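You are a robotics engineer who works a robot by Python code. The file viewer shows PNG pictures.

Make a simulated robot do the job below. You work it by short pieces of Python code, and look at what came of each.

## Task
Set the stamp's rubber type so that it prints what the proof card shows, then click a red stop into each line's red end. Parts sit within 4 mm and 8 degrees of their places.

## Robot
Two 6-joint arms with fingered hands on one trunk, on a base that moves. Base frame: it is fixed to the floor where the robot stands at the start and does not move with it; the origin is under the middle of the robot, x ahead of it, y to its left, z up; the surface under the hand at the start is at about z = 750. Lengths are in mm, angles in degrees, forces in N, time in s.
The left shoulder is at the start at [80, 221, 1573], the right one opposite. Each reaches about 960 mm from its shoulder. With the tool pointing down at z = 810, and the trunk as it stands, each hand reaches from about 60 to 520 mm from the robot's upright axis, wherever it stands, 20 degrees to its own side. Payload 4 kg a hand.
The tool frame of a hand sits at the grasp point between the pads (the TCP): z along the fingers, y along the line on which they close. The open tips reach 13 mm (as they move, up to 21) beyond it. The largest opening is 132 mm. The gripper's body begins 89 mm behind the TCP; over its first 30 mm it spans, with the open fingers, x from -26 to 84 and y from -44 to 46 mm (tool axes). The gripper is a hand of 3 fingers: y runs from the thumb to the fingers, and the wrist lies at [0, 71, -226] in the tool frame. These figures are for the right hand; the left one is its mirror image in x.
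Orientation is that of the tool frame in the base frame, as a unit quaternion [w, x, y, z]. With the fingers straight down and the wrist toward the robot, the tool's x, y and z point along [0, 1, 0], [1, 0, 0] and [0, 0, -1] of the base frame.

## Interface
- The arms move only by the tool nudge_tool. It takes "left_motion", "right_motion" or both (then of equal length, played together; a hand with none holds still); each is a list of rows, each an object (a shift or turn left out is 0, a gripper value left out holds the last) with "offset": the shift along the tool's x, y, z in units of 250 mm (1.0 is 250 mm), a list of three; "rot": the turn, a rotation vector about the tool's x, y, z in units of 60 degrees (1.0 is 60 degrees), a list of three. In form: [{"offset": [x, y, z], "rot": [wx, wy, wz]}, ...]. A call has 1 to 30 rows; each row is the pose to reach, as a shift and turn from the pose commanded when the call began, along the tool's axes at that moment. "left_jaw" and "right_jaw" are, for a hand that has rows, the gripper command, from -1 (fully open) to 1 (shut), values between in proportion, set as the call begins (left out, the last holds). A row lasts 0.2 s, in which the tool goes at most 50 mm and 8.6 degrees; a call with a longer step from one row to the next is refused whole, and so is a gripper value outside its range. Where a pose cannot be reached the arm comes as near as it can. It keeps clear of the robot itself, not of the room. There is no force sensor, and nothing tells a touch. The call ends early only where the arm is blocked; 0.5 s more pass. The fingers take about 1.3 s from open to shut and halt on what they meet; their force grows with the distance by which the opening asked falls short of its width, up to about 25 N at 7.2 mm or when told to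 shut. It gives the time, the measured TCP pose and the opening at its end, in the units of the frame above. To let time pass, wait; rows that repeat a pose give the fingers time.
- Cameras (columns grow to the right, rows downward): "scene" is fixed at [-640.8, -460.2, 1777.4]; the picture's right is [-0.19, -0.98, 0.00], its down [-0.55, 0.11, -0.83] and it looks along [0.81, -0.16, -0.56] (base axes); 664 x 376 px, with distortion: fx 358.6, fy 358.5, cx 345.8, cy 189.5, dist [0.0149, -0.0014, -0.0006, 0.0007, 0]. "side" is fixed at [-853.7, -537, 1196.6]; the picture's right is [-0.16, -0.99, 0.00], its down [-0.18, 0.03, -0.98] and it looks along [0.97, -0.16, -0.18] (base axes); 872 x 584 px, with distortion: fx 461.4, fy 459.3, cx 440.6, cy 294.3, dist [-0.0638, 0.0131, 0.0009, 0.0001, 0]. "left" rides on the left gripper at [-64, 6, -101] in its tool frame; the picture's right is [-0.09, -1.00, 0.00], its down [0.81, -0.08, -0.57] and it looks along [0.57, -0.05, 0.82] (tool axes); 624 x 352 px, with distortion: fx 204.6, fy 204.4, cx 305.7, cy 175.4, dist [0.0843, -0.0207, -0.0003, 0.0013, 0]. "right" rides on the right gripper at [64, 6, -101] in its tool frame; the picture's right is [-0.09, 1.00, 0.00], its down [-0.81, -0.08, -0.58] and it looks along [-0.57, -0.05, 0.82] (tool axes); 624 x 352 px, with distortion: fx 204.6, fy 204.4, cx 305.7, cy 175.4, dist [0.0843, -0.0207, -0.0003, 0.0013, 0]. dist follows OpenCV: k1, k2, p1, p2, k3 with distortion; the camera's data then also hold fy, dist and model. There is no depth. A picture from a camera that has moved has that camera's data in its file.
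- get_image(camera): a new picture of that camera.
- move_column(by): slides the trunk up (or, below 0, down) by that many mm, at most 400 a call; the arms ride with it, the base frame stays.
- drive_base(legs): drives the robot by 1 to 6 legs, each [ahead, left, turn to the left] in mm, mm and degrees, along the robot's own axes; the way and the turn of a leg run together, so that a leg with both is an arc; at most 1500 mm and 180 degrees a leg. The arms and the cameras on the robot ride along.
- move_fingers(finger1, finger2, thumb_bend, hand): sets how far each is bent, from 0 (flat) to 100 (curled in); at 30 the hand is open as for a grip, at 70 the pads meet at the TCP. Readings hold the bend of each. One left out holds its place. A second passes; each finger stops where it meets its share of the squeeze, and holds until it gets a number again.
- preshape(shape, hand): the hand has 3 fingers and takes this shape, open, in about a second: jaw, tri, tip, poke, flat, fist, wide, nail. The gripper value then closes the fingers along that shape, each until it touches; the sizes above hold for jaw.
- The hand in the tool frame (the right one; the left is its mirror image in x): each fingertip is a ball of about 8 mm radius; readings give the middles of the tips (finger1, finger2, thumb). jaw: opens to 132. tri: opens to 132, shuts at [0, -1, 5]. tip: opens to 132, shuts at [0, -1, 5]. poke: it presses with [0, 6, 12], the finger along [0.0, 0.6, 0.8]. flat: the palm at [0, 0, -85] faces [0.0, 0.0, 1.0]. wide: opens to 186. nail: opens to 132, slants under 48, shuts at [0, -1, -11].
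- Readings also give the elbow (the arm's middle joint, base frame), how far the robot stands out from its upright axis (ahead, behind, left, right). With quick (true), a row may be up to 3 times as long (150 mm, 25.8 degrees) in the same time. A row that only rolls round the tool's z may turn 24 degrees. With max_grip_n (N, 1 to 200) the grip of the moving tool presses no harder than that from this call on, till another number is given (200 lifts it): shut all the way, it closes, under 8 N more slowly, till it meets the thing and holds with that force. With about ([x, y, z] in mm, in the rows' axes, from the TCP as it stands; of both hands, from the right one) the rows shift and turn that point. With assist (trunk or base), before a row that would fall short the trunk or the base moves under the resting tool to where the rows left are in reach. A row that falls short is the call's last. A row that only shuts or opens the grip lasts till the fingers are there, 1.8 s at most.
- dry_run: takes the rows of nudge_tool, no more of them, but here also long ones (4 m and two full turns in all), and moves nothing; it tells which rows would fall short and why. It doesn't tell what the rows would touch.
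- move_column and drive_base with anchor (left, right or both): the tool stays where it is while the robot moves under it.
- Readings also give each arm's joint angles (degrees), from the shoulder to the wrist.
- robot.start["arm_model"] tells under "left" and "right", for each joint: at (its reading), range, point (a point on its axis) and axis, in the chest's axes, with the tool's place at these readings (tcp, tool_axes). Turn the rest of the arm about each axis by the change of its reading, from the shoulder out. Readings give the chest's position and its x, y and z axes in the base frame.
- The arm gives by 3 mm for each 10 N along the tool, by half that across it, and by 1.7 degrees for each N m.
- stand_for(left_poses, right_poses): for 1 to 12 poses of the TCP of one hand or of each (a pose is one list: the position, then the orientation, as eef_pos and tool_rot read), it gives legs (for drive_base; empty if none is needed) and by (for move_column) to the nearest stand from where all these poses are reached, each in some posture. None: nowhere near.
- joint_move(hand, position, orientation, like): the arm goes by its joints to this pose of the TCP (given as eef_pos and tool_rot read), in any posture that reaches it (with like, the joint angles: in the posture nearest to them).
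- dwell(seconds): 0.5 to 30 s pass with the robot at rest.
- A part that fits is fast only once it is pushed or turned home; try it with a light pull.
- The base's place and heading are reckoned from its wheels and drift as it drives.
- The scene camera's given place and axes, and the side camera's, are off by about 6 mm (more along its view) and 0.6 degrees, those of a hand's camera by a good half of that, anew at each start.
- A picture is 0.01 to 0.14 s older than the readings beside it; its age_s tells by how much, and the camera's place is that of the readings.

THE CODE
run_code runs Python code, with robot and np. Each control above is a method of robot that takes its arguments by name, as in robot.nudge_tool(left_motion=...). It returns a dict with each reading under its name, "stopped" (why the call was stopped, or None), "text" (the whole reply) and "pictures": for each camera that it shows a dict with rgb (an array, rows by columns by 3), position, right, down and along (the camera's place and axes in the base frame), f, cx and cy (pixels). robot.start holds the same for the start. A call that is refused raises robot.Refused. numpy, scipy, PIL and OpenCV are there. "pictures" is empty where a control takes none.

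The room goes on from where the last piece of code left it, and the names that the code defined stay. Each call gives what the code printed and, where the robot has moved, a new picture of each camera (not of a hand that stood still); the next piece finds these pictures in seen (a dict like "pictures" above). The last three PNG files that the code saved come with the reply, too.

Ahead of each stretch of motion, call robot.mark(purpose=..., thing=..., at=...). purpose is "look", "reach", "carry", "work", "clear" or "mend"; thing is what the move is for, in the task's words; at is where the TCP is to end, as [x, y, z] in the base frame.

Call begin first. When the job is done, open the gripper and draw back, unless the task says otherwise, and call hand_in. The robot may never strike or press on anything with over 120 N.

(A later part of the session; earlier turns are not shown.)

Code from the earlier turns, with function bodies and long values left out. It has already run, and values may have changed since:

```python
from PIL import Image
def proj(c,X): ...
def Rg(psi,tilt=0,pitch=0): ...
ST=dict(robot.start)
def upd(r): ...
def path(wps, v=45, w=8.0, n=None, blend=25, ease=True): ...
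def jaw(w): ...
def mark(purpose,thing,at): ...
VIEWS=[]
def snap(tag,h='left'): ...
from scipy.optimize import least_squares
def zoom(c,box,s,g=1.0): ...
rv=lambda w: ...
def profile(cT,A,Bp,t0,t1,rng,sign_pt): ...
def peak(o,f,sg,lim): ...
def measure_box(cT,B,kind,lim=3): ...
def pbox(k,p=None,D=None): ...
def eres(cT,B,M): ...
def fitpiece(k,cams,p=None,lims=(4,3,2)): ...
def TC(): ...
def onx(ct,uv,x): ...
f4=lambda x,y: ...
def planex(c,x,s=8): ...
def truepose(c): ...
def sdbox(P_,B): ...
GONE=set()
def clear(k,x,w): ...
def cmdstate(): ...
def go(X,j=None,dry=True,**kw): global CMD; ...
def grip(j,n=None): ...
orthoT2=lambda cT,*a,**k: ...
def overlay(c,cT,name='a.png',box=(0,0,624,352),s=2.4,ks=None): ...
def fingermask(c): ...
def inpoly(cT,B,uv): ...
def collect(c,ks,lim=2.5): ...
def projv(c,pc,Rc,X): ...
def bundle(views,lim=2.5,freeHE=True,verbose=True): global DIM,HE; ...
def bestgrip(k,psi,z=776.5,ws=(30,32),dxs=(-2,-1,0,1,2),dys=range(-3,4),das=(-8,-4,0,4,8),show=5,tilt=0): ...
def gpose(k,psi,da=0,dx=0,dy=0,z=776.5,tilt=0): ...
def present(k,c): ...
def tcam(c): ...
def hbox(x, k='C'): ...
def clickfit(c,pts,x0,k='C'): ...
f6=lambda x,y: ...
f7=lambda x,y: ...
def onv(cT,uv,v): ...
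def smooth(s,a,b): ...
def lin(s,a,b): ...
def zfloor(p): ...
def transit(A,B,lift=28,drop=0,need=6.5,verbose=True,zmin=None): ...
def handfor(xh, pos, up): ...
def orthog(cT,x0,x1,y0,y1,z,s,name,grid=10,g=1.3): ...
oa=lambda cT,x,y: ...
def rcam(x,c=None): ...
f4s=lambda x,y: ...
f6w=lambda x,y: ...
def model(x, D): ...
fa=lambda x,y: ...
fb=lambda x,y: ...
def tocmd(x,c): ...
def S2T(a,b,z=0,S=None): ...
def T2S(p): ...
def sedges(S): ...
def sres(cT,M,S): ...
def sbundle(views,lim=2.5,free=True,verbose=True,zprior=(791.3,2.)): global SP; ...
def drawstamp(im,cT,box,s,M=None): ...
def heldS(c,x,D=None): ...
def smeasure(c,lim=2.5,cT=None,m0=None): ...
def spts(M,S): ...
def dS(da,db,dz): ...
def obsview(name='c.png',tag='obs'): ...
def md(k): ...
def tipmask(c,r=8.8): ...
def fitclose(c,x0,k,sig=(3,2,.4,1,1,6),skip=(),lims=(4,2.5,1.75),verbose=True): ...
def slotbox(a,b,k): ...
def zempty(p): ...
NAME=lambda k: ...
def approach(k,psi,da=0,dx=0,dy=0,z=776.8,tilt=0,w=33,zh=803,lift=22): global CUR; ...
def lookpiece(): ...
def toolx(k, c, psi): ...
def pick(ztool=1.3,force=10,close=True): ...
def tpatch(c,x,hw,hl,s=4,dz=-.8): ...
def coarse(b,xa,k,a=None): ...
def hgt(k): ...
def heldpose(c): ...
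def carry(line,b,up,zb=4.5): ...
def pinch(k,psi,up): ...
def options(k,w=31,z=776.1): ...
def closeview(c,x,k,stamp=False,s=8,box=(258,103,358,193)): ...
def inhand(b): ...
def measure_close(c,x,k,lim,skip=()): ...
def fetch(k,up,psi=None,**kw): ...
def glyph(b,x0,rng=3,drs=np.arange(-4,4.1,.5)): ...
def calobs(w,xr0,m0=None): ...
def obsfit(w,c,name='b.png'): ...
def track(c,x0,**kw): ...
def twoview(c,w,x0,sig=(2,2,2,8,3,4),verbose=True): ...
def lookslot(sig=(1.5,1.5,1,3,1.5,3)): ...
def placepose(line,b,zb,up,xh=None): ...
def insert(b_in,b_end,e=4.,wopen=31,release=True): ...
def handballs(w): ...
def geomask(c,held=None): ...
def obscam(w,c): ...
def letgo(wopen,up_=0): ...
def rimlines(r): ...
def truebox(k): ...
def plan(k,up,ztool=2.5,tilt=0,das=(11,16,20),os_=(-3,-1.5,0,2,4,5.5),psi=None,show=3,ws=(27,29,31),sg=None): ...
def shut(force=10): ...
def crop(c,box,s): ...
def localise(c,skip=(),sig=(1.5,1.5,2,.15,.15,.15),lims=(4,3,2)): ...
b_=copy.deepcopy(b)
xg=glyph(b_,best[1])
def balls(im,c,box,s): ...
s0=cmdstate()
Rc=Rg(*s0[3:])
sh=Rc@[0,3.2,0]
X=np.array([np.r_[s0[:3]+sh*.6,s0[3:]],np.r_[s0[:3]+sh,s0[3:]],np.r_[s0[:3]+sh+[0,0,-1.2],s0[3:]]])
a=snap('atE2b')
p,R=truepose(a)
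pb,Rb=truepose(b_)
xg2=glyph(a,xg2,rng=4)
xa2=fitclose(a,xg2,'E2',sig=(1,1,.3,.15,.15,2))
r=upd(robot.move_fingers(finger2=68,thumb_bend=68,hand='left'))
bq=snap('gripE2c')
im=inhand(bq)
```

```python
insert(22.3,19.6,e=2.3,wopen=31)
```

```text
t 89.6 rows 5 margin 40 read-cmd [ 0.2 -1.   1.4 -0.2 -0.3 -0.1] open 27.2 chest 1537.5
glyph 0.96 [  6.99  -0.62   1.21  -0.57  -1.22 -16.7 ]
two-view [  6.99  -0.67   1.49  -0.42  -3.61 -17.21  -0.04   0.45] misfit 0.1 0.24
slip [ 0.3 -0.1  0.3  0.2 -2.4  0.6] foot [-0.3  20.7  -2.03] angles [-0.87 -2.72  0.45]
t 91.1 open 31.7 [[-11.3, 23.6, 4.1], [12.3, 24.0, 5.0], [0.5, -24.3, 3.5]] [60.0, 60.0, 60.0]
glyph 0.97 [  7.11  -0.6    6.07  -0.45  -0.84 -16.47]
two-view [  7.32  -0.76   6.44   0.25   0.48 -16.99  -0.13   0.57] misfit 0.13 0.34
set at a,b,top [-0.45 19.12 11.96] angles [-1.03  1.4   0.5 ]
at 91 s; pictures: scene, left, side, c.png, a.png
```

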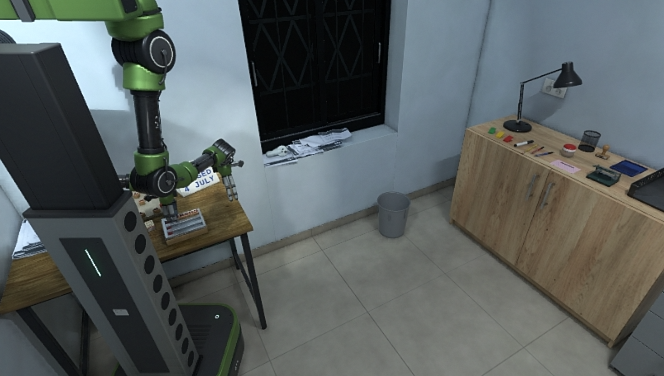

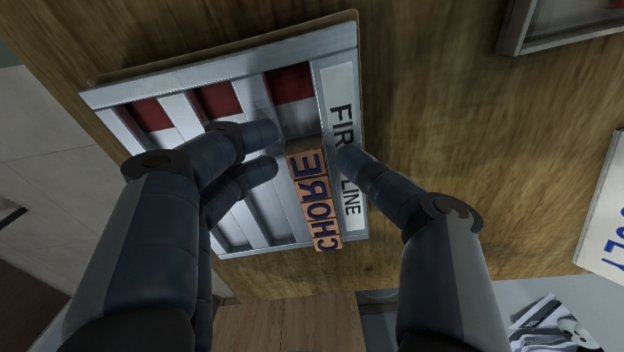

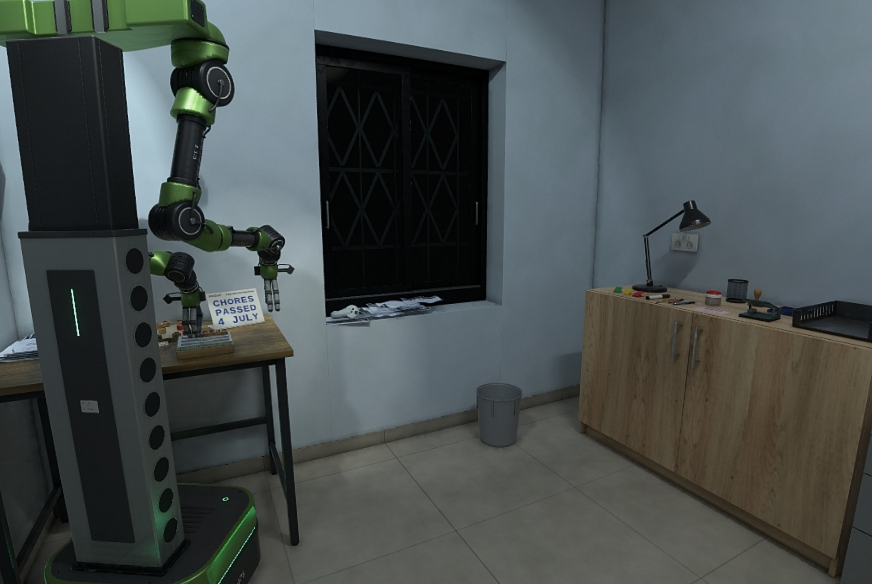

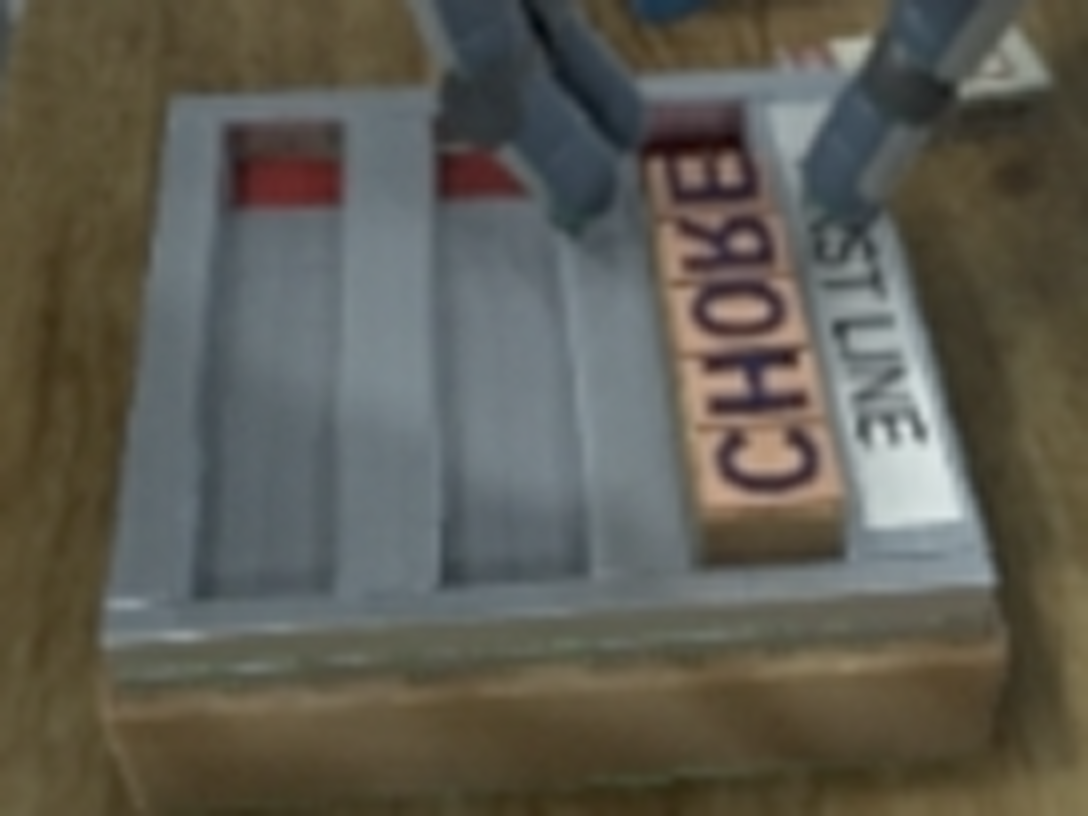

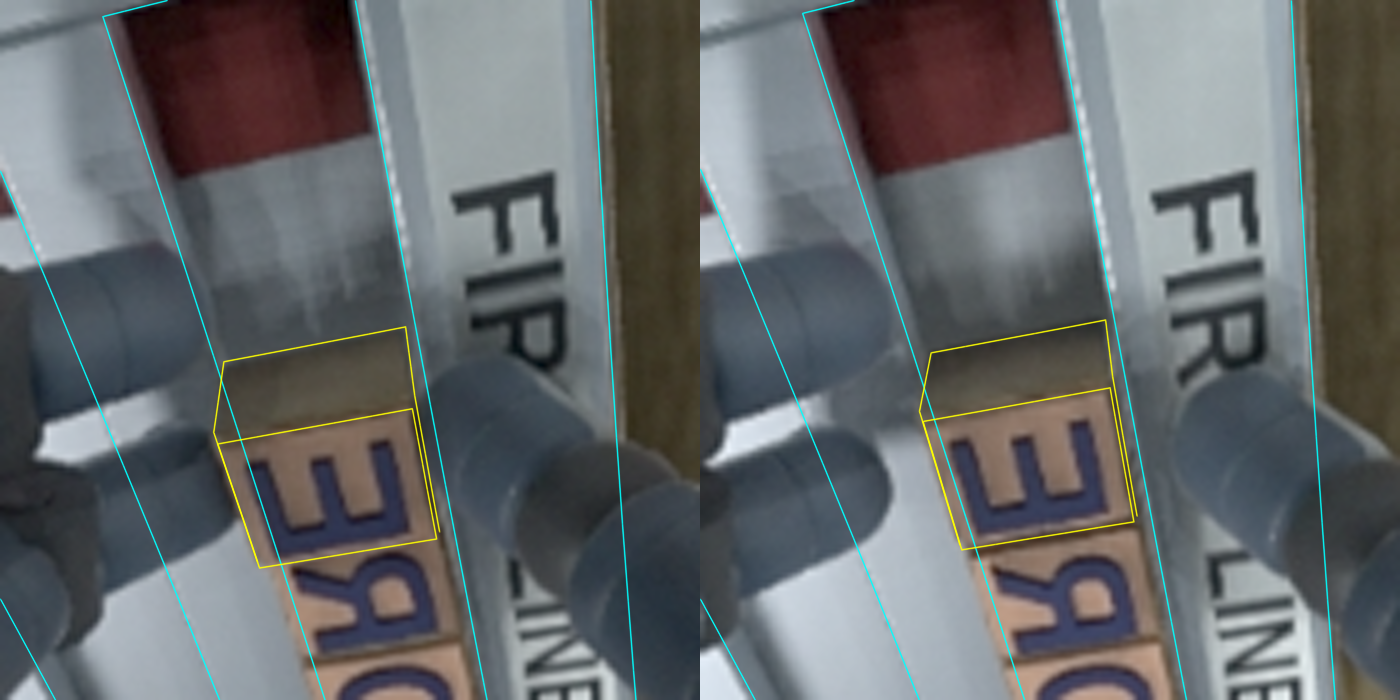

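```python
def shut(force=10,num=68):
    f='finger2' if CUR['da']<0 else 'finger1'; kw={f:num,'thumb_bend':num}
    if CUR.get('idle'): kw['finger1' if f=='finger2' else 'finger2']=CUR['idle']
    upd(robot.move_fingers(hand='left',**kw)); print('t',ST['clock'],ST['left_fingertips'],ST['left_bend'])
    return inhand(snap('grip'+CUR['k']))
def pick(ztool=1.3,force=10,close=True):
    k=CUR['k']; c=CUR['view']; assert CUR['ok']
    G=gpose(k,CUR['psi'],CUR['da'],CUR['dx'],CUR['dy'],pbox(k)[4,2]+ztool,CUR['tilt']); print('clearance',clear(k,G,ST['left_grip_width']))
    Gc=tocmd(G,c); s0=cmdstate(); mid=Gc.copy(); mid[2]=s0[2]-9
    go(path([s0,np.r_[mid,12],np.r_[Gc,10]])); CUR['G']=G
    return atpiece(close)
def atpiece(close=True):
    k=CUR['k']; G=CUR['G']; a=snap('at'+k); localise(a,(k,),sig=(1,1,1.2,.12,.12,.12),lims=(3,2)); dz=truepose(a)[0][2]-G[2]
    x0=toolx(k,a,G[3]); xa=fitclose(a,x0,k,sig=(3,3,.4,.15,.15,6)); CUR.update(xa=xa,at=a); print('too high by',round(dz,1))
    ims=[closeview(a,xa,k,s=7)]
    good=len(a['M'])>=7 and np.abs(xa-x0)[:2].max()<1.6 and abs(xa[5]-x0[5])<3.5 and dz<1.8
    if good and close: ims.append(shut())
    else: print('NOT CLOSED',x0)
    CUR['closed']=bool(good and close)
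    Image.fromarray(np.hstack(ims)).save('a.png')
G0=set(GONE)
for k in ['S1','S2','S3','P','A','E1','D','4','sp','J','U','L','Y']:
    for up in (0,-180):
        for sg in ((1,) if up==0 else (-1,1)):
            try: plan(k,up,ztool=1.8 if k!='sp' else 3,show=1,sg=sg,das=(13,17,21))
            except Exception as e: print(k,up,sg,e)
    GONE.add(k)
GONE.clear(); GONE.update(G0)
```

```text
S1 0 3.4 {'da': 17, 'dx': 5.9, 'dy': -1.4, 'w': 31, 'ztool': 1.8, 'tilt': 0} L open 5.8 closed 8.6 own 4.6 psi 83.0 margin [38.] wall 15
S1 -180 3.5 {'da': -17, 'dx': -5.9, 'dy': -1.5, 'w': 31, 'ztool': 1.8, 'tilt': 0} L open 6.5 closed 10.4 own 4.7 psi -131.0 margin [37.] wall 93
S1 -180 3.4 {'da': 17, 'dx': 5.9, 'dy': -1.4, 'w': 31, 'ztool': 1.8, 'tilt': 0} Y open 5.3 closed 3.1 own 4.6 psi -97.0 margin [22.] wall 44
S2 0 -1.2 {'da': 21, 'dx': 11.4, 'dy': -4.4, 'w': 29, 'ztool': 1.8, 'tilt': 0} rimF open -0.0 closed 0.7 own 1.2 psi 57.0 margin [24.] wall -24
S2 -180 -0.7 {'da': -17, 'dx': -5.9, 'dy': -1.5, 'w': 31, 'ztool': 1.8, 'tilt': 0} rimF open -1.3 closed -0.8 own 4.7 psi -161.0 margin [45.] wall 65
S2 -180 -1.6 {'da': 17, 'dx': 5.9, 'dy': -4.4, 'w': 27, 'ztool': 1.8, 'tilt': 0} L open -1.8 closed -1.3 own -0.0 psi -127.0 margin [35.] wall 39
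S3 0 0.1 {'da': 21, 'dx': 5.9, 'dy': -0.4, 'w': 27, 'ztool': 1.8, 'tilt': 0} rimF open 0.2 closed 0.8 own 1.2 psi -133.0 margin [43.] wall 56
S3 -180 -1.5 {'da': -17, 'dx': -5.9, 'dy': -1.5, 'w': 29, 'ztool': 1.8, 'tilt': 0} rimF open -2.0 closed -1.5 own 3.8 psi 9.0 margin [6.] wall -61
S3 -180 -0.2 {'da': 17, 'dx': 7.9, 'dy': -3.4, 'w': 27, 'ztool': 1.8, 'tilt': 0} rimL open -0.1 closed 1.5 own 1.0 psi 43.0 margin [19.] wall -35
P 0 0.7 {'da': 13, 'dx': 5.9, 'dy': -2.4, 'w': 27, 'ztool': 1.8, 'tilt': 0} r1 open 0.4 closed 2.0 own 1.5 psi 71.0 margin [38.] wall 95
P -180 3.2 {'da': -21, 'dx': -5.9, 'dy': -1.5, 'w': 31, 'ztool': 1.8, 'tilt': 0} r1 open 3.1 closed 4.2 own 4.2 psi -143.0 margin [50.] wall 180
P -180 -4.0 {'da': 21, 'dx': 7.9, 'dy': -4.4, 'w': 27, 'ztool': 1.8, 'tilt': 0} 7 open -3.5 closed -3.3 own 0.3 psi -101.0 margin [27.] wall 123
A 0 3.4 {'da': 17, 'dx': 5.9, 'dy': -2.4, 'w': 31, 'ztool': 1.8, 'tilt': 0} rimN open 3.2 closed 5.1 own 3.9 psi -111.0 margin [21.] wall 246
A -180 3.1 {'da': -13, 'dx': -5.9, 'dy': -0.5, 'w': 31, 'ztool': 1.8, 'tilt': 0} rimN open 2.8 closed 6.2 own 4.2 psi 39.0 margin [28.] wall 166
A -180 3.4 {'da': 17, 'dx': 5.9, 'dy': -1.4, 'w': 31, 'ztool': 1.8, 'tilt': 0} rimN open 3.1 closed 4.4 own 4.6 psi 69.0 margin [47.] wall 202
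E1 0 -1.3 {'da': 17, 'dx': 5.9, 'dy': -0.4, 'w': 31, 'ztool': 1.8, 'tilt': 0} rimN open -1.6 closed -2.0 own 3.6 psi -167.0 margin [34.] wall 288
E1 -180 -1.1 {'da': -13, 'dx': -2.9, 'dy': -1.5, 'w': 27, 'ztool': 1.8, 'tilt': 0} U open -0.7 closed -1.3 own 2.4 psi -17.0 margin [7.] wall 170
E1 -180 -0.2 {'da': 17, 'dx': 5.9, 'dy': -2.4, 'w': 31, 'ztool': 1.8, 'tilt': 0} rimN open 1.6 closed -1.2 own 3.9 psi 13.0 margin [8.] wall 168
D 0 -1.5 {'da': 17, 'dx': 7.9, 'dy': -2.4, 'w': 31, 'ztool': 1.8, 'tilt': 0} rimN open -1.0 closed -2.1 own 3.9 psi 138.0 margin [20.] wall 223
D -180 3.5 {'da': -17, 'dx': -5.9, 'dy': -1.5, 'w': 31, 'ztool': 1.8, 'tilt': 0} rimN open 5.6 closed 4.4 own 4.7 psi -76.0 margin [9.] wall 213
D -180 3.3 {'da': 17, 'dx': 5.9, 'dy': -2.4, 'w': 31, 'ztool': 1.8, 'tilt': 0} r3 open 2.7 closed 5.5 own 3.9 psi -42.0 margin [8.] wall 168
4 0 -2.3 {'da': 13, 'dx': 2.9, 'dy': -4.4, 'w': 27, 'ztool': 1.8, 'tilt': 0} J open -1.8 closed -0.9 own -0.5 psi 20.0 margin [12.] wall 97
4 -180 2.8 {'da': -13, 'dx': -5.9, 'dy': -1.5, 'w': 29, 'ztool': 1.8, 'tilt': 0} U open 2.5 closed 4.8 own 3.4 psi -186.0 margin [28.] wall 190
4 -180 3.4 {'da': 17, 'dx': 5.9, 'dy': -1.4, 'w': 31, 'ztool': 1.8, 'tilt': 0} r1 open 3.6 closed 5.3 own 4.6 psi -156.0 margin [49.] wall 221
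sp 0 2.9 {'da': 13, 'dx': 7.9, 'dy': -1.4, 'w': 31, 'ztool': 3, 'tilt': 0} rimN open 3.3 closed 6.7 own 4.5 psi -33.0 margin [7.] wall 160
sp -180 -1.4 {'da': -13, 'dx': -2.9, 'dy': -3.5, 'w': 27, 'ztool': 3, 'tilt': 0} U open -0.9 closed -0.1 own 0.4 psi -239.0 margin [40.] wall 200
sp -180 -3.9 {'da': 17, 'dx': 5.9, 'dy': -0.4, 'w': 31, 'ztool': 3, 'tilt': 0} rimN open -4.2 closed -4.0 own 3.6 psi -209.0 margin [-0.] wall 235
J 0 3.4 {'da': 17, 'dx': 5.9, 'dy': -1.4, 'w': 31, 'ztool': 1.8, 'tilt': 0} r1 open 9.3 closed 12.2 own 4.6 psi 104.0 margin [48.] wall 112
J -180 3.5 {'da': -17, 'dx': -5.9, 'dy': -1.5, 'w': 31, 'ztool': 1.8, 'tilt': 0} r1 open 12.2 closed 13.6 own 4.7 psi -110.0 margin [38.] wall 165
J -180 3.4 {'da': 17, 'dx': 5.9, 'dy': -1.4, 'w': 31, 'ztool': 1.8, 'tilt': 0} r1 open 3.7 closed 6.8 own 4.6 psi -76.0 margin [21.] wall 112
U 0 3.4 {'da': 17, 'dx': 5.9, 'dy': -1.4, 'w': 31, 'ztool': 1.8, 'tilt': 0} rimN open 10.2 closed 13.8 own 4.6 psi 10.0 margin [8.] wall 140
U -180 3.5 {'da': -17, 'dx': -5.9, 'dy': -1.5, 'w': 31, 'ztool': 1.8, 'tilt': 0} rimN open 8.9 closed 12.1 own 4.7 psi -204.0 margin [22.] wall 218
U -180 3.4 {'da': 17, 'dx': 5.9, 'dy': -1.4, 'w': 31, 'ztool': 1.8, 'tilt': 0} rimN open 8.3 closed 12.2 own 4.6 psi -170.0 margin [39.] wall 257
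L 0 -0.3 {'da': 13, 'dx': 11.4, 'dy': -0.4, 'w': 27, 'ztool': 1.8, 'tilt': 0} rimF open 0.7 closed 2.1 own 2.1 psi -204.0 margin [3.] wall 23
L -180 -0.1 {'da': -21, 'dx': -11.4, 'dy': -3.5, 'w': 29, 'ztool': 1.8, 'tilt': 0} rimF open 1.1 closed 1.9 own 2.1 psi -58.0 margin [2.] wall -23
L -180 -1.1 {'da': 13, 'dx': 5.9, 'dy': -2.4, 'w': 27, 'ztool': 1.8, 'tilt': 0} rimF open -1.4 closed -1.9 own 1.5 psi -24.0 margin [-99] wall -62
Y 0 3.4 {'da': 17, 'dx': 5.9, 'dy': -1.4, 'w': 31, 'ztool': 1.8, 'tilt': 0} rimF open 6.8 closed 9.0 own 4.6 psi 116.0 margin [35.] wall -14
Y -180 2.1 {'da': -21, 'dx': -5.9, 'dy': -2.5, 'w': 29, 'ztool': 1.8, 'tilt': 0} B open 2.4 closed 4.1 own 3.1 psi -102.0 margin [9.] wall 24
Y -180 1.3 {'da': 17, 'dx': 11.4, 'dy': -2.4, 'w': 29, 'ztool': 1.8, 'tilt': 0} rimF open 2.1 closed 2.1 own 2.9 psi -64.0 margin [-99] wall -39
at 91 s; pictures: none, as the robot has not moved
```

```python
fetch('S1',-180,da=-17,dx=-5.9,dy=-1.0,w=31,ztool=1.6)
```

```text
planned [1028.27  -52.7   776.15 -130.59    0.      0.  ] ('L', 7.2)
transit (0, 1, 0, 0) margin 41.8 wall 93 rows 12
t 94.1 rows 12 margin 40 read-cmd [-0.7 -1.   0.5 -0.1 -0.3 -0.1] open 30.6 chest 1538.5
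S1 moved [ 0.2  0.1 -0.2] n 16 rms 0.52 true-cmd [ 0.2 -0.5  0.4] d [ 0.53  0.08 -0.55 -0.01  0.06  0.08]
clearance ('L', 7.2)
t 96.1 rows 4 margin 37 read-cmd [ 0.6 -0.5  1.   0.3 -0.3 -0. ] open 30.6 chest 1538.5
{'S2': 15, 'L': 7, 'Y': 14, 'r2': 4, '7': 12, 'B': 12} d [ 0.32  0.3  -0.05  0.03  0.1  -0.03] p0 [1028.6  -52.6  777.1] true [1029.   -52.3  777.1] sd [0.09 0.1  0.13 0.09 0.11 0.05]
in hand [  5.87  -0.13   2.69   0.03  -0.07 -15.7 ] n 31 rms 0.26
too high by 1.0
t 97.4 [[-12.0, 22.4, 5.5], [12.2, 22.7, 8.2], [-0.4, -10.6, 3.1]] [61.0, 60.0, 68.0]
coarse 0.88 [  6.81   6.87   2.69   0.03  -0.07 -15.7 ]
in hand [  6.77   6.32   2.96   1.51  -1.12 -16.65] n 24 rms 0.21
at 97 s; pictures: scene, left, side, a.png
```

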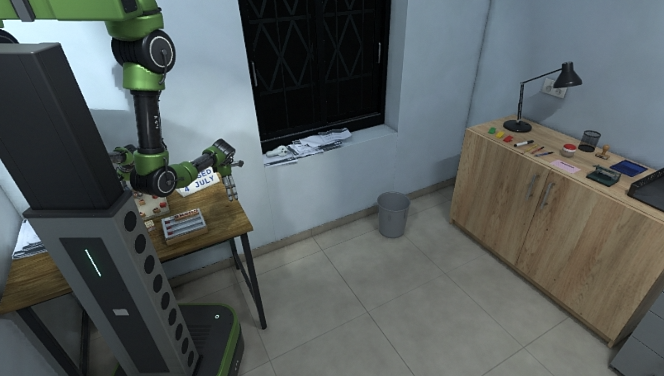

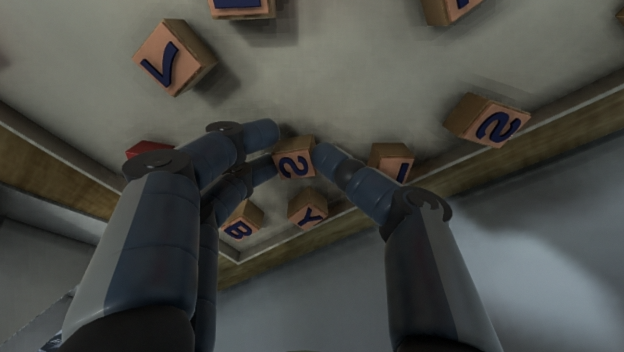

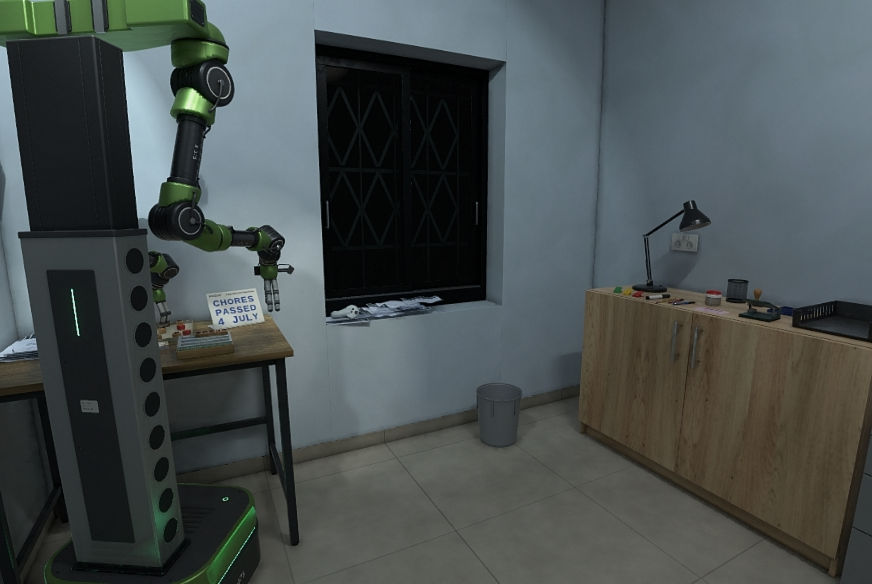

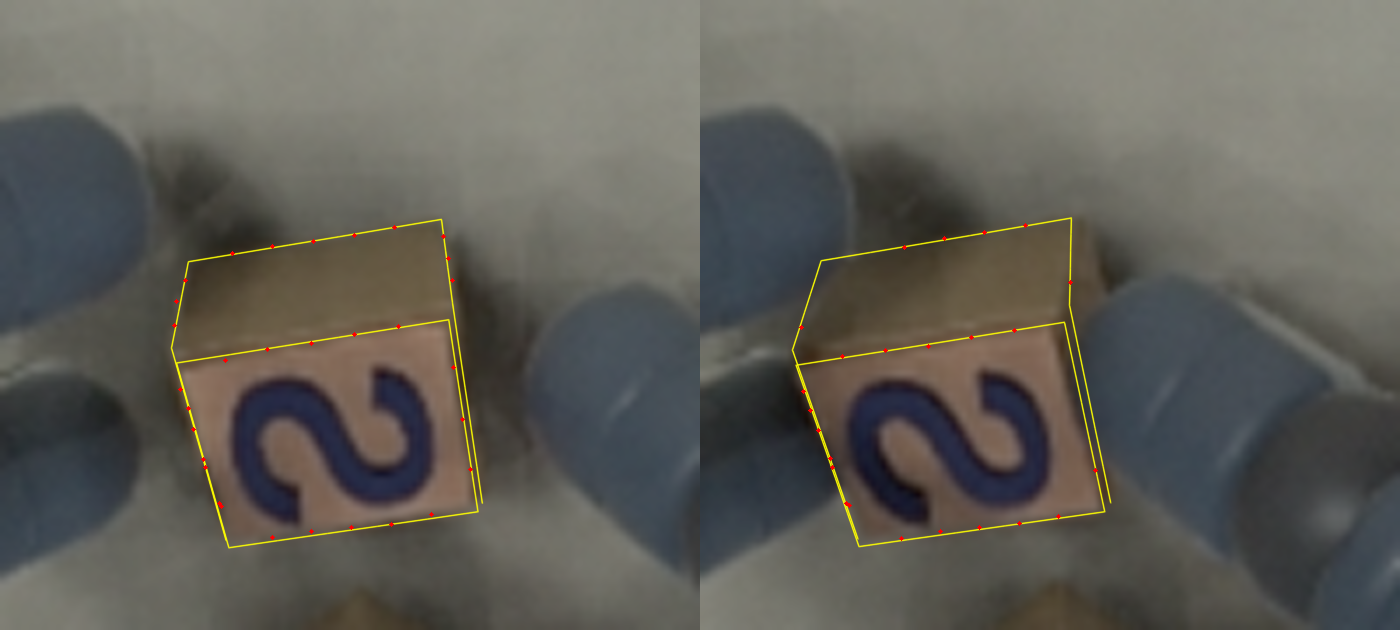

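```python
bq=snap('gripS1b'); print(bq['tips'],bq['bend'])
ims=[]
for rx in (0,6,12,18):
    x0=CUR['xh'].copy(); x0[3]=rx*1.0; x0[2]=2.69-12*np.sin(np.radians(rx))+19*(1-np.cos(np.radians(rx)))
    x=fitclose(bq,x0,'S1',sig=(.8,.8,.4,4,1.5,1.5),lims=(3.5,2.5,1.75)); ims.append(closeview(bq,x,'S1',s=6))
    print(((bq['tips']-x[:3])@rv(x[3:])).round(1).tolist())
Image.fromarray(np.vstack([np.hstack(ims[:2]),np.hstack(ims[2:])])).save('a.png')
Image.fromarray(zoom(bq,np.array((258,103,358,193)),10,2.0)).save('b.png')
```

```text
[[-12.   22.4   5.5]
 [ 12.2  22.7   8.2]
 [ -0.4 -10.6   3.1]] [61.0, 60.0, 68.0]
in hand [  6.87   6.36   2.93   2.28  -1.42 -17.51] n 24 rms 0.25
[[-22.8, 9.7, 2.6], [0.3, 17.4, 4.5], [-1.8, -18.3, 1.0]]
in hand [  6.42   6.44   2.11   4.12  -1.56 -18.02] n 24 rms 0.28
[[-22.4, 9.7, 3.0], [0.5, 17.7, 4.8], [-1.2, -18.2, 2.4]]
in hand [  6.04   6.51   1.36   5.89  -1.59 -18.53] n 24 rms 0.33
[[-22.1, 9.7, 3.4], [0.8, 17.9, 5.0], [-0.6, -18.0, 3.7]]
in hand [  5.64   6.6    0.58   8.53  -1.74 -19.02] n 26 rms 0.47
[[-21.8, 9.8, 3.6], [1.0, 18.3, 4.9], [-0.1, -17.6, 5.2]]
at 97 s; pictures: a.png, b.png
```

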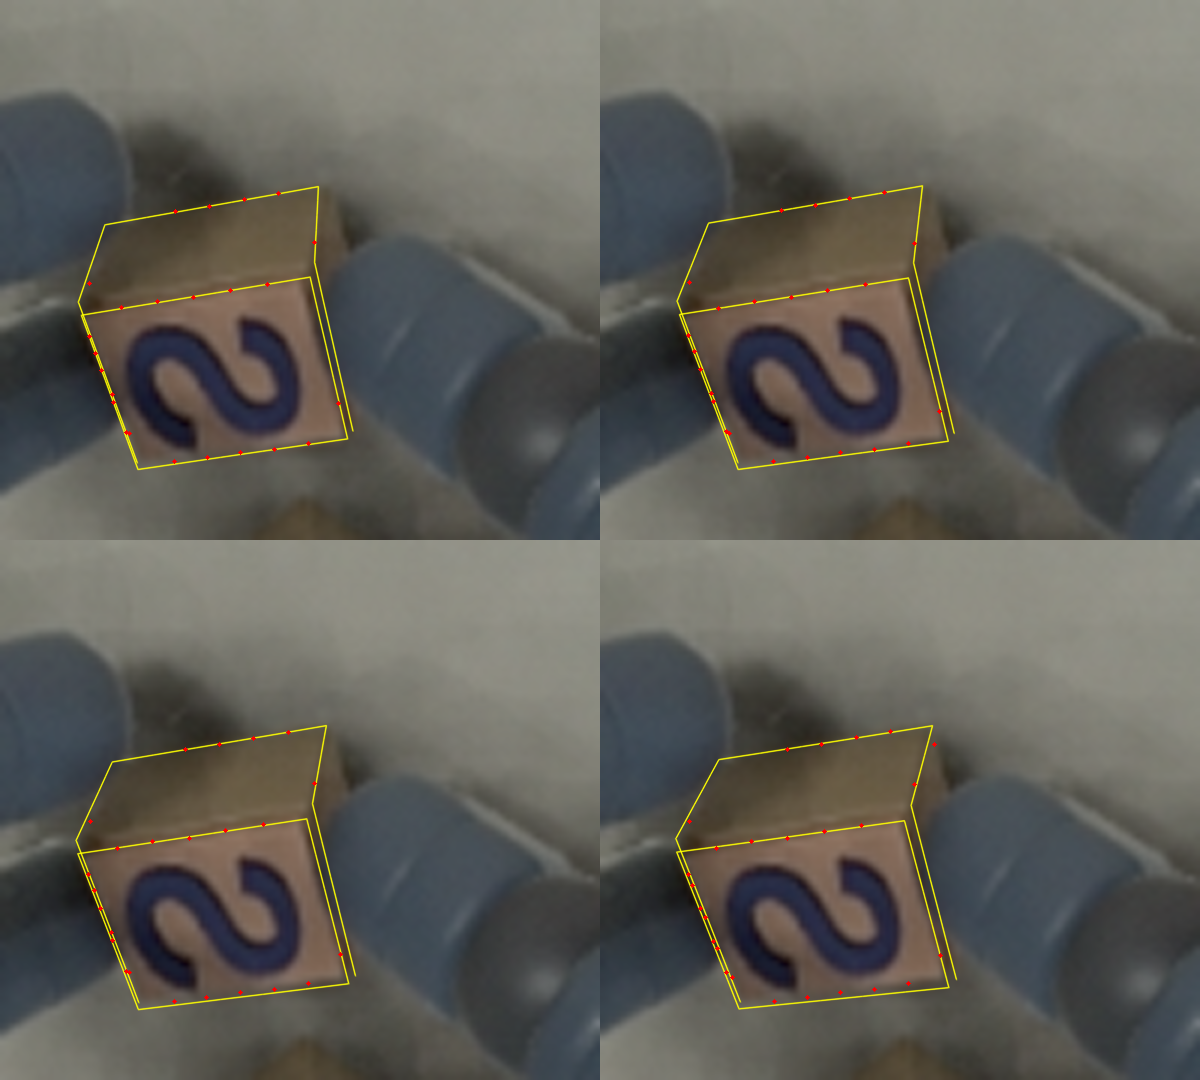

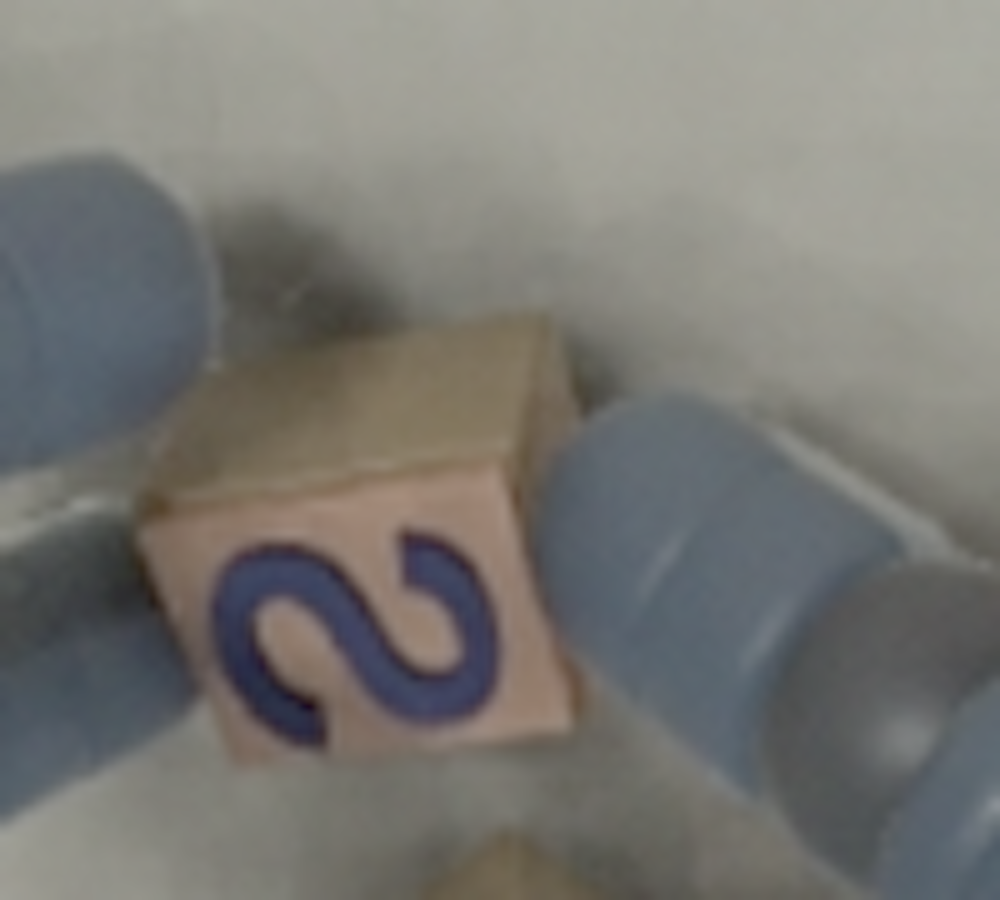

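```python
def cornerfit(c,k,pts,x0,box=(258,103),s=10,sig=(5,5,2,15,10,10)):
    idx=list(pts); uv=np.array([pts[i] for i in idx])/s+np.array(box)-.5; ct=tcam(c)
    f=lambda x:np.r_[((proj(ct,model(x,md(k))[idx])-uv)/.4).ravel(),(x-x0)/np.array(sig)]
    s_=least_squares(f,x0); print(s_.x.round(2),'rms px',(s_.fun[:-6].std()*.4).round(2),'lowest z_tool',model(s_.x,md(k))[:4,2].round(1)); return s_.x
x=cornerfit(bq,'S1',{2:(548,315),6:(515,455),10:(500,465),11:(570,730),8:(238,765),9:(138,525),5:(140,495),1:(213,372)},CUR['xh'])
print(((bq['tips']-x[:3])@rv(x[3:])).round(1).tolist())
localise(bq,('S1',))
Image.fromarray(closeview(bq,x,'S1',s=8)).save('a.png')
```

```text
[  8.64   6.56   5.87   9.18  -2.48 -19.19] rms px 0.38 lowest z_tool [25.6 25.3 21.5 21.8]
[[-24.7, 8.0, -1.3], [-1.9, 16.6, -0.4], [-2.9, -19.4, 0.5]]
{'S2': 15, 'L': 10, 'Y': 14, 'r2': 5, '7': 12, 'B': 7} d [ 0.4  -0.12 -0.11  0.    0.09 -0.01] p0 [1029.   -51.9  778. ] true [1029.4  -52.   777.9] sd [0.09 0.1  0.14 0.1  0.13 0.05]
at 97 s; pictures: a.png
```

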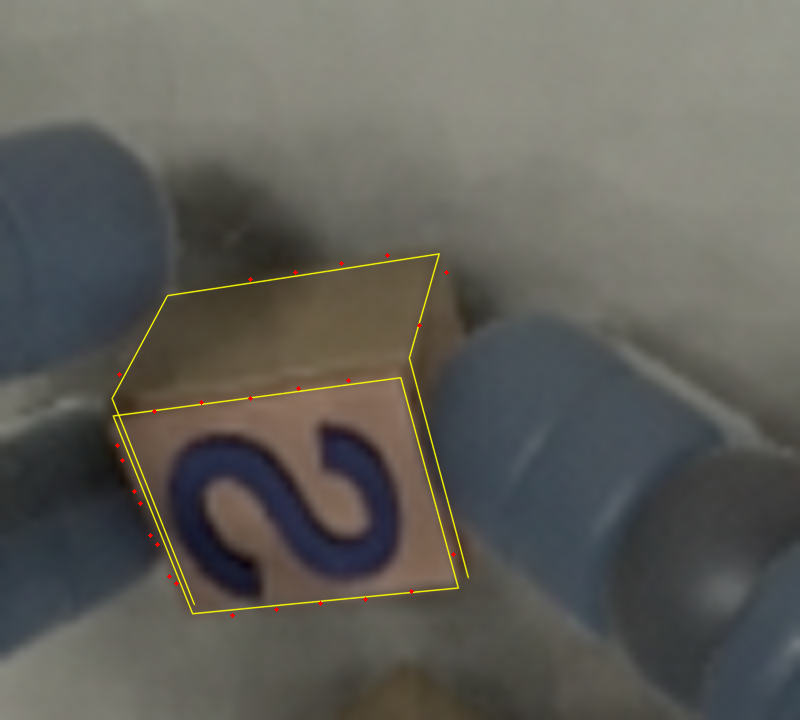

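```python
x0=x.copy(); x0[2]=2.4
x=cornerfit(bq,'S1',{2:(548,315),6:(515,455),10:(500,465),11:(570,730),8:(238,765),9:(138,525),5:(140,495),1:(213,372)},x0,sig=(5,5,.3,15,10,10))
CUR['xh']=x
print(placepose(1,43,5,-180))
carry(1,43.5,-180,zb=5); print(CUR['low']['tips'],CUR['low']['bend'])
```

```text
[  7.06   6.55   3.03   9.95  -2.32 -19.65] rms px 0.6 lowest z_tool [22.8 22.6 18.5 18.7]
[ 707.21 -174.65  814.92 -198.62    3.95   -9.38]
transit (0, 1, 0, 0) margin 42.4 wall 95 rows 14
t 100.8 rows 14 margin 40 read-cmd [-1.  -0.5 -0.5  0.2 -0.1  0.1] open 20.7 chest 1538.3
 [39] rms 0.34 sd z 0.0 [-0.09 -0.07  0.77 -0.06 -0.01  0.05]
glyph 0.92 [  6.86   7.93   3.24   9.95  -2.32 -19.21]
two-view [  6.56   7.9    2.79   9.1   -4.38 -18.54  -0.45   0.18] misfit 0.33 0.36
foot a,b,z [-2.5  47.12  5.84] angles [-1.07 -2.06 -0.46] true-cmd [-0.28 -0.1   0.83]
[[-12.   22.4   5.5]
 [ 12.4  23.5   8.4]
 [ -0.5  -9.6   3.8]] [61.0, 59.0, 69.0]
at 101 s; pictures: scene, left, side, a.png, b.png
```

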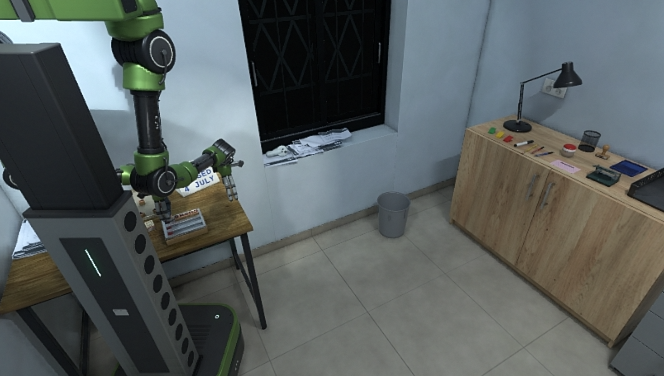

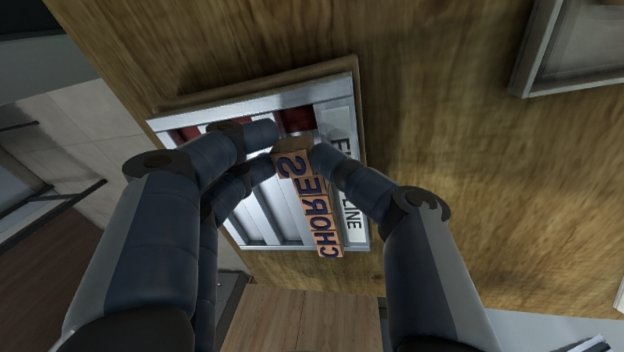

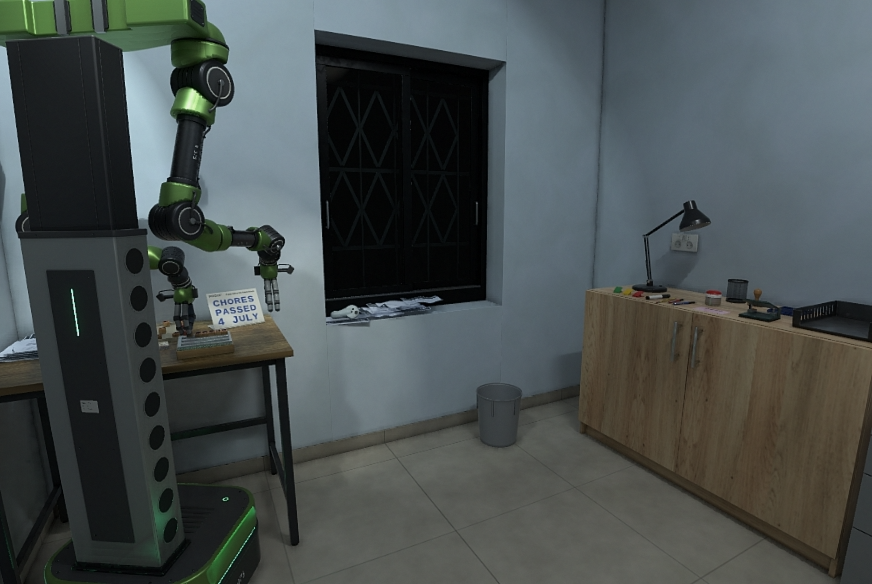

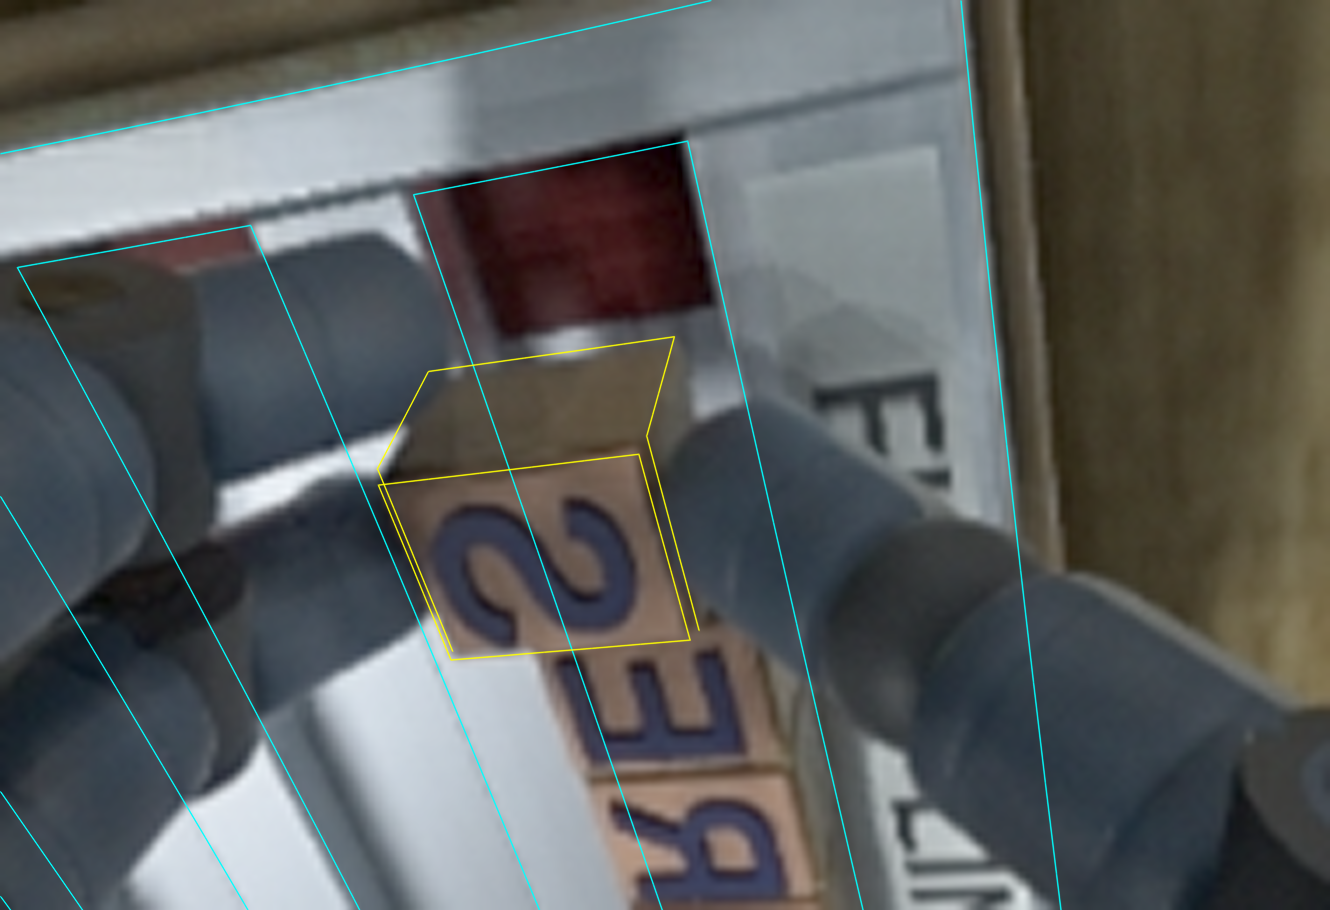

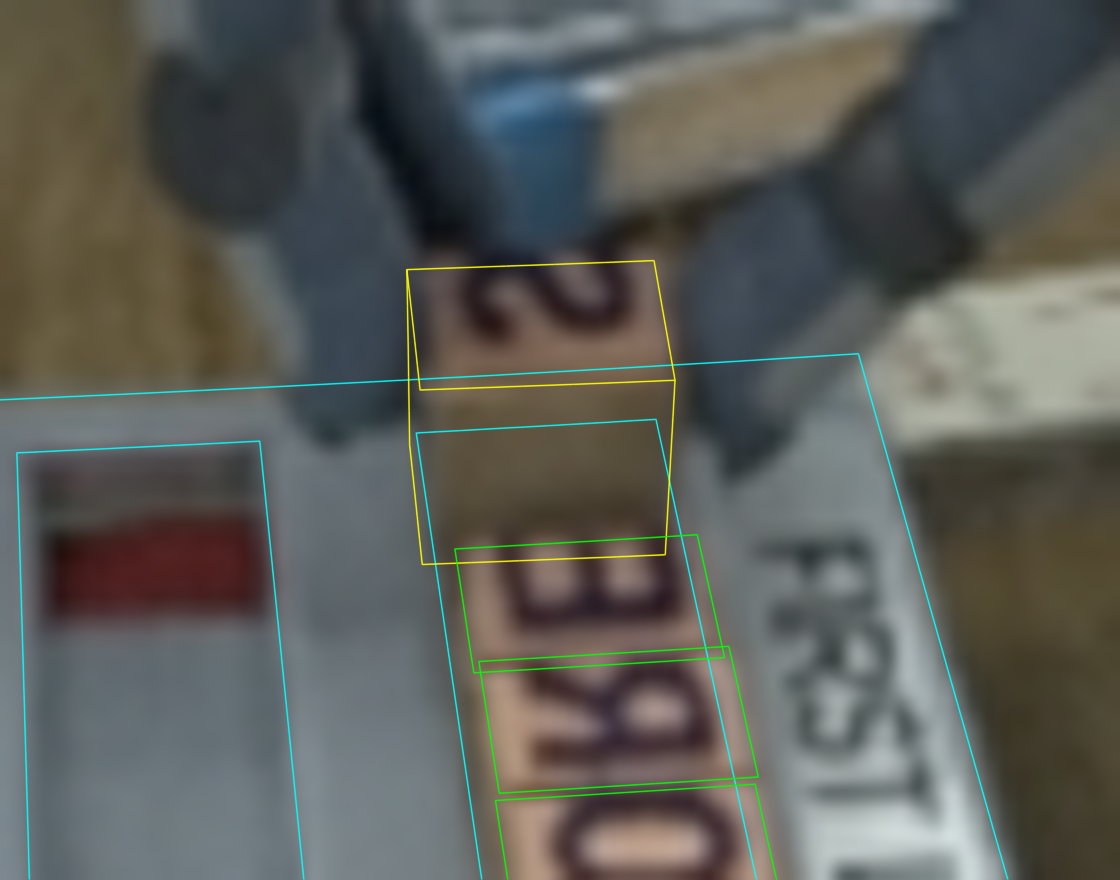

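```python
c=CUR['low']; w=[v for v in VIEWS if v['tag']=='obs'][-1]
Image.fromarray(zoom(c,np.array((258,113,338,193)),12,2.2)).save('a.png')
cR=obscam(w,c); p,R=truepose(c); uv=proj(cR,(p+R@CUR['xh'][:3])[None])[0]; print(uv)
bx=np.int32([uv[0]-30,uv[1]-20,uv[0]+30,uv[1]+35]); print(bx)
Image.fromarray(zoom(w,bx,18,2.2)).save('b.png')
```

```text
[301.76 286.41]
[271 266 331 321]
at 101 s; pictures: a.png, b.png
```

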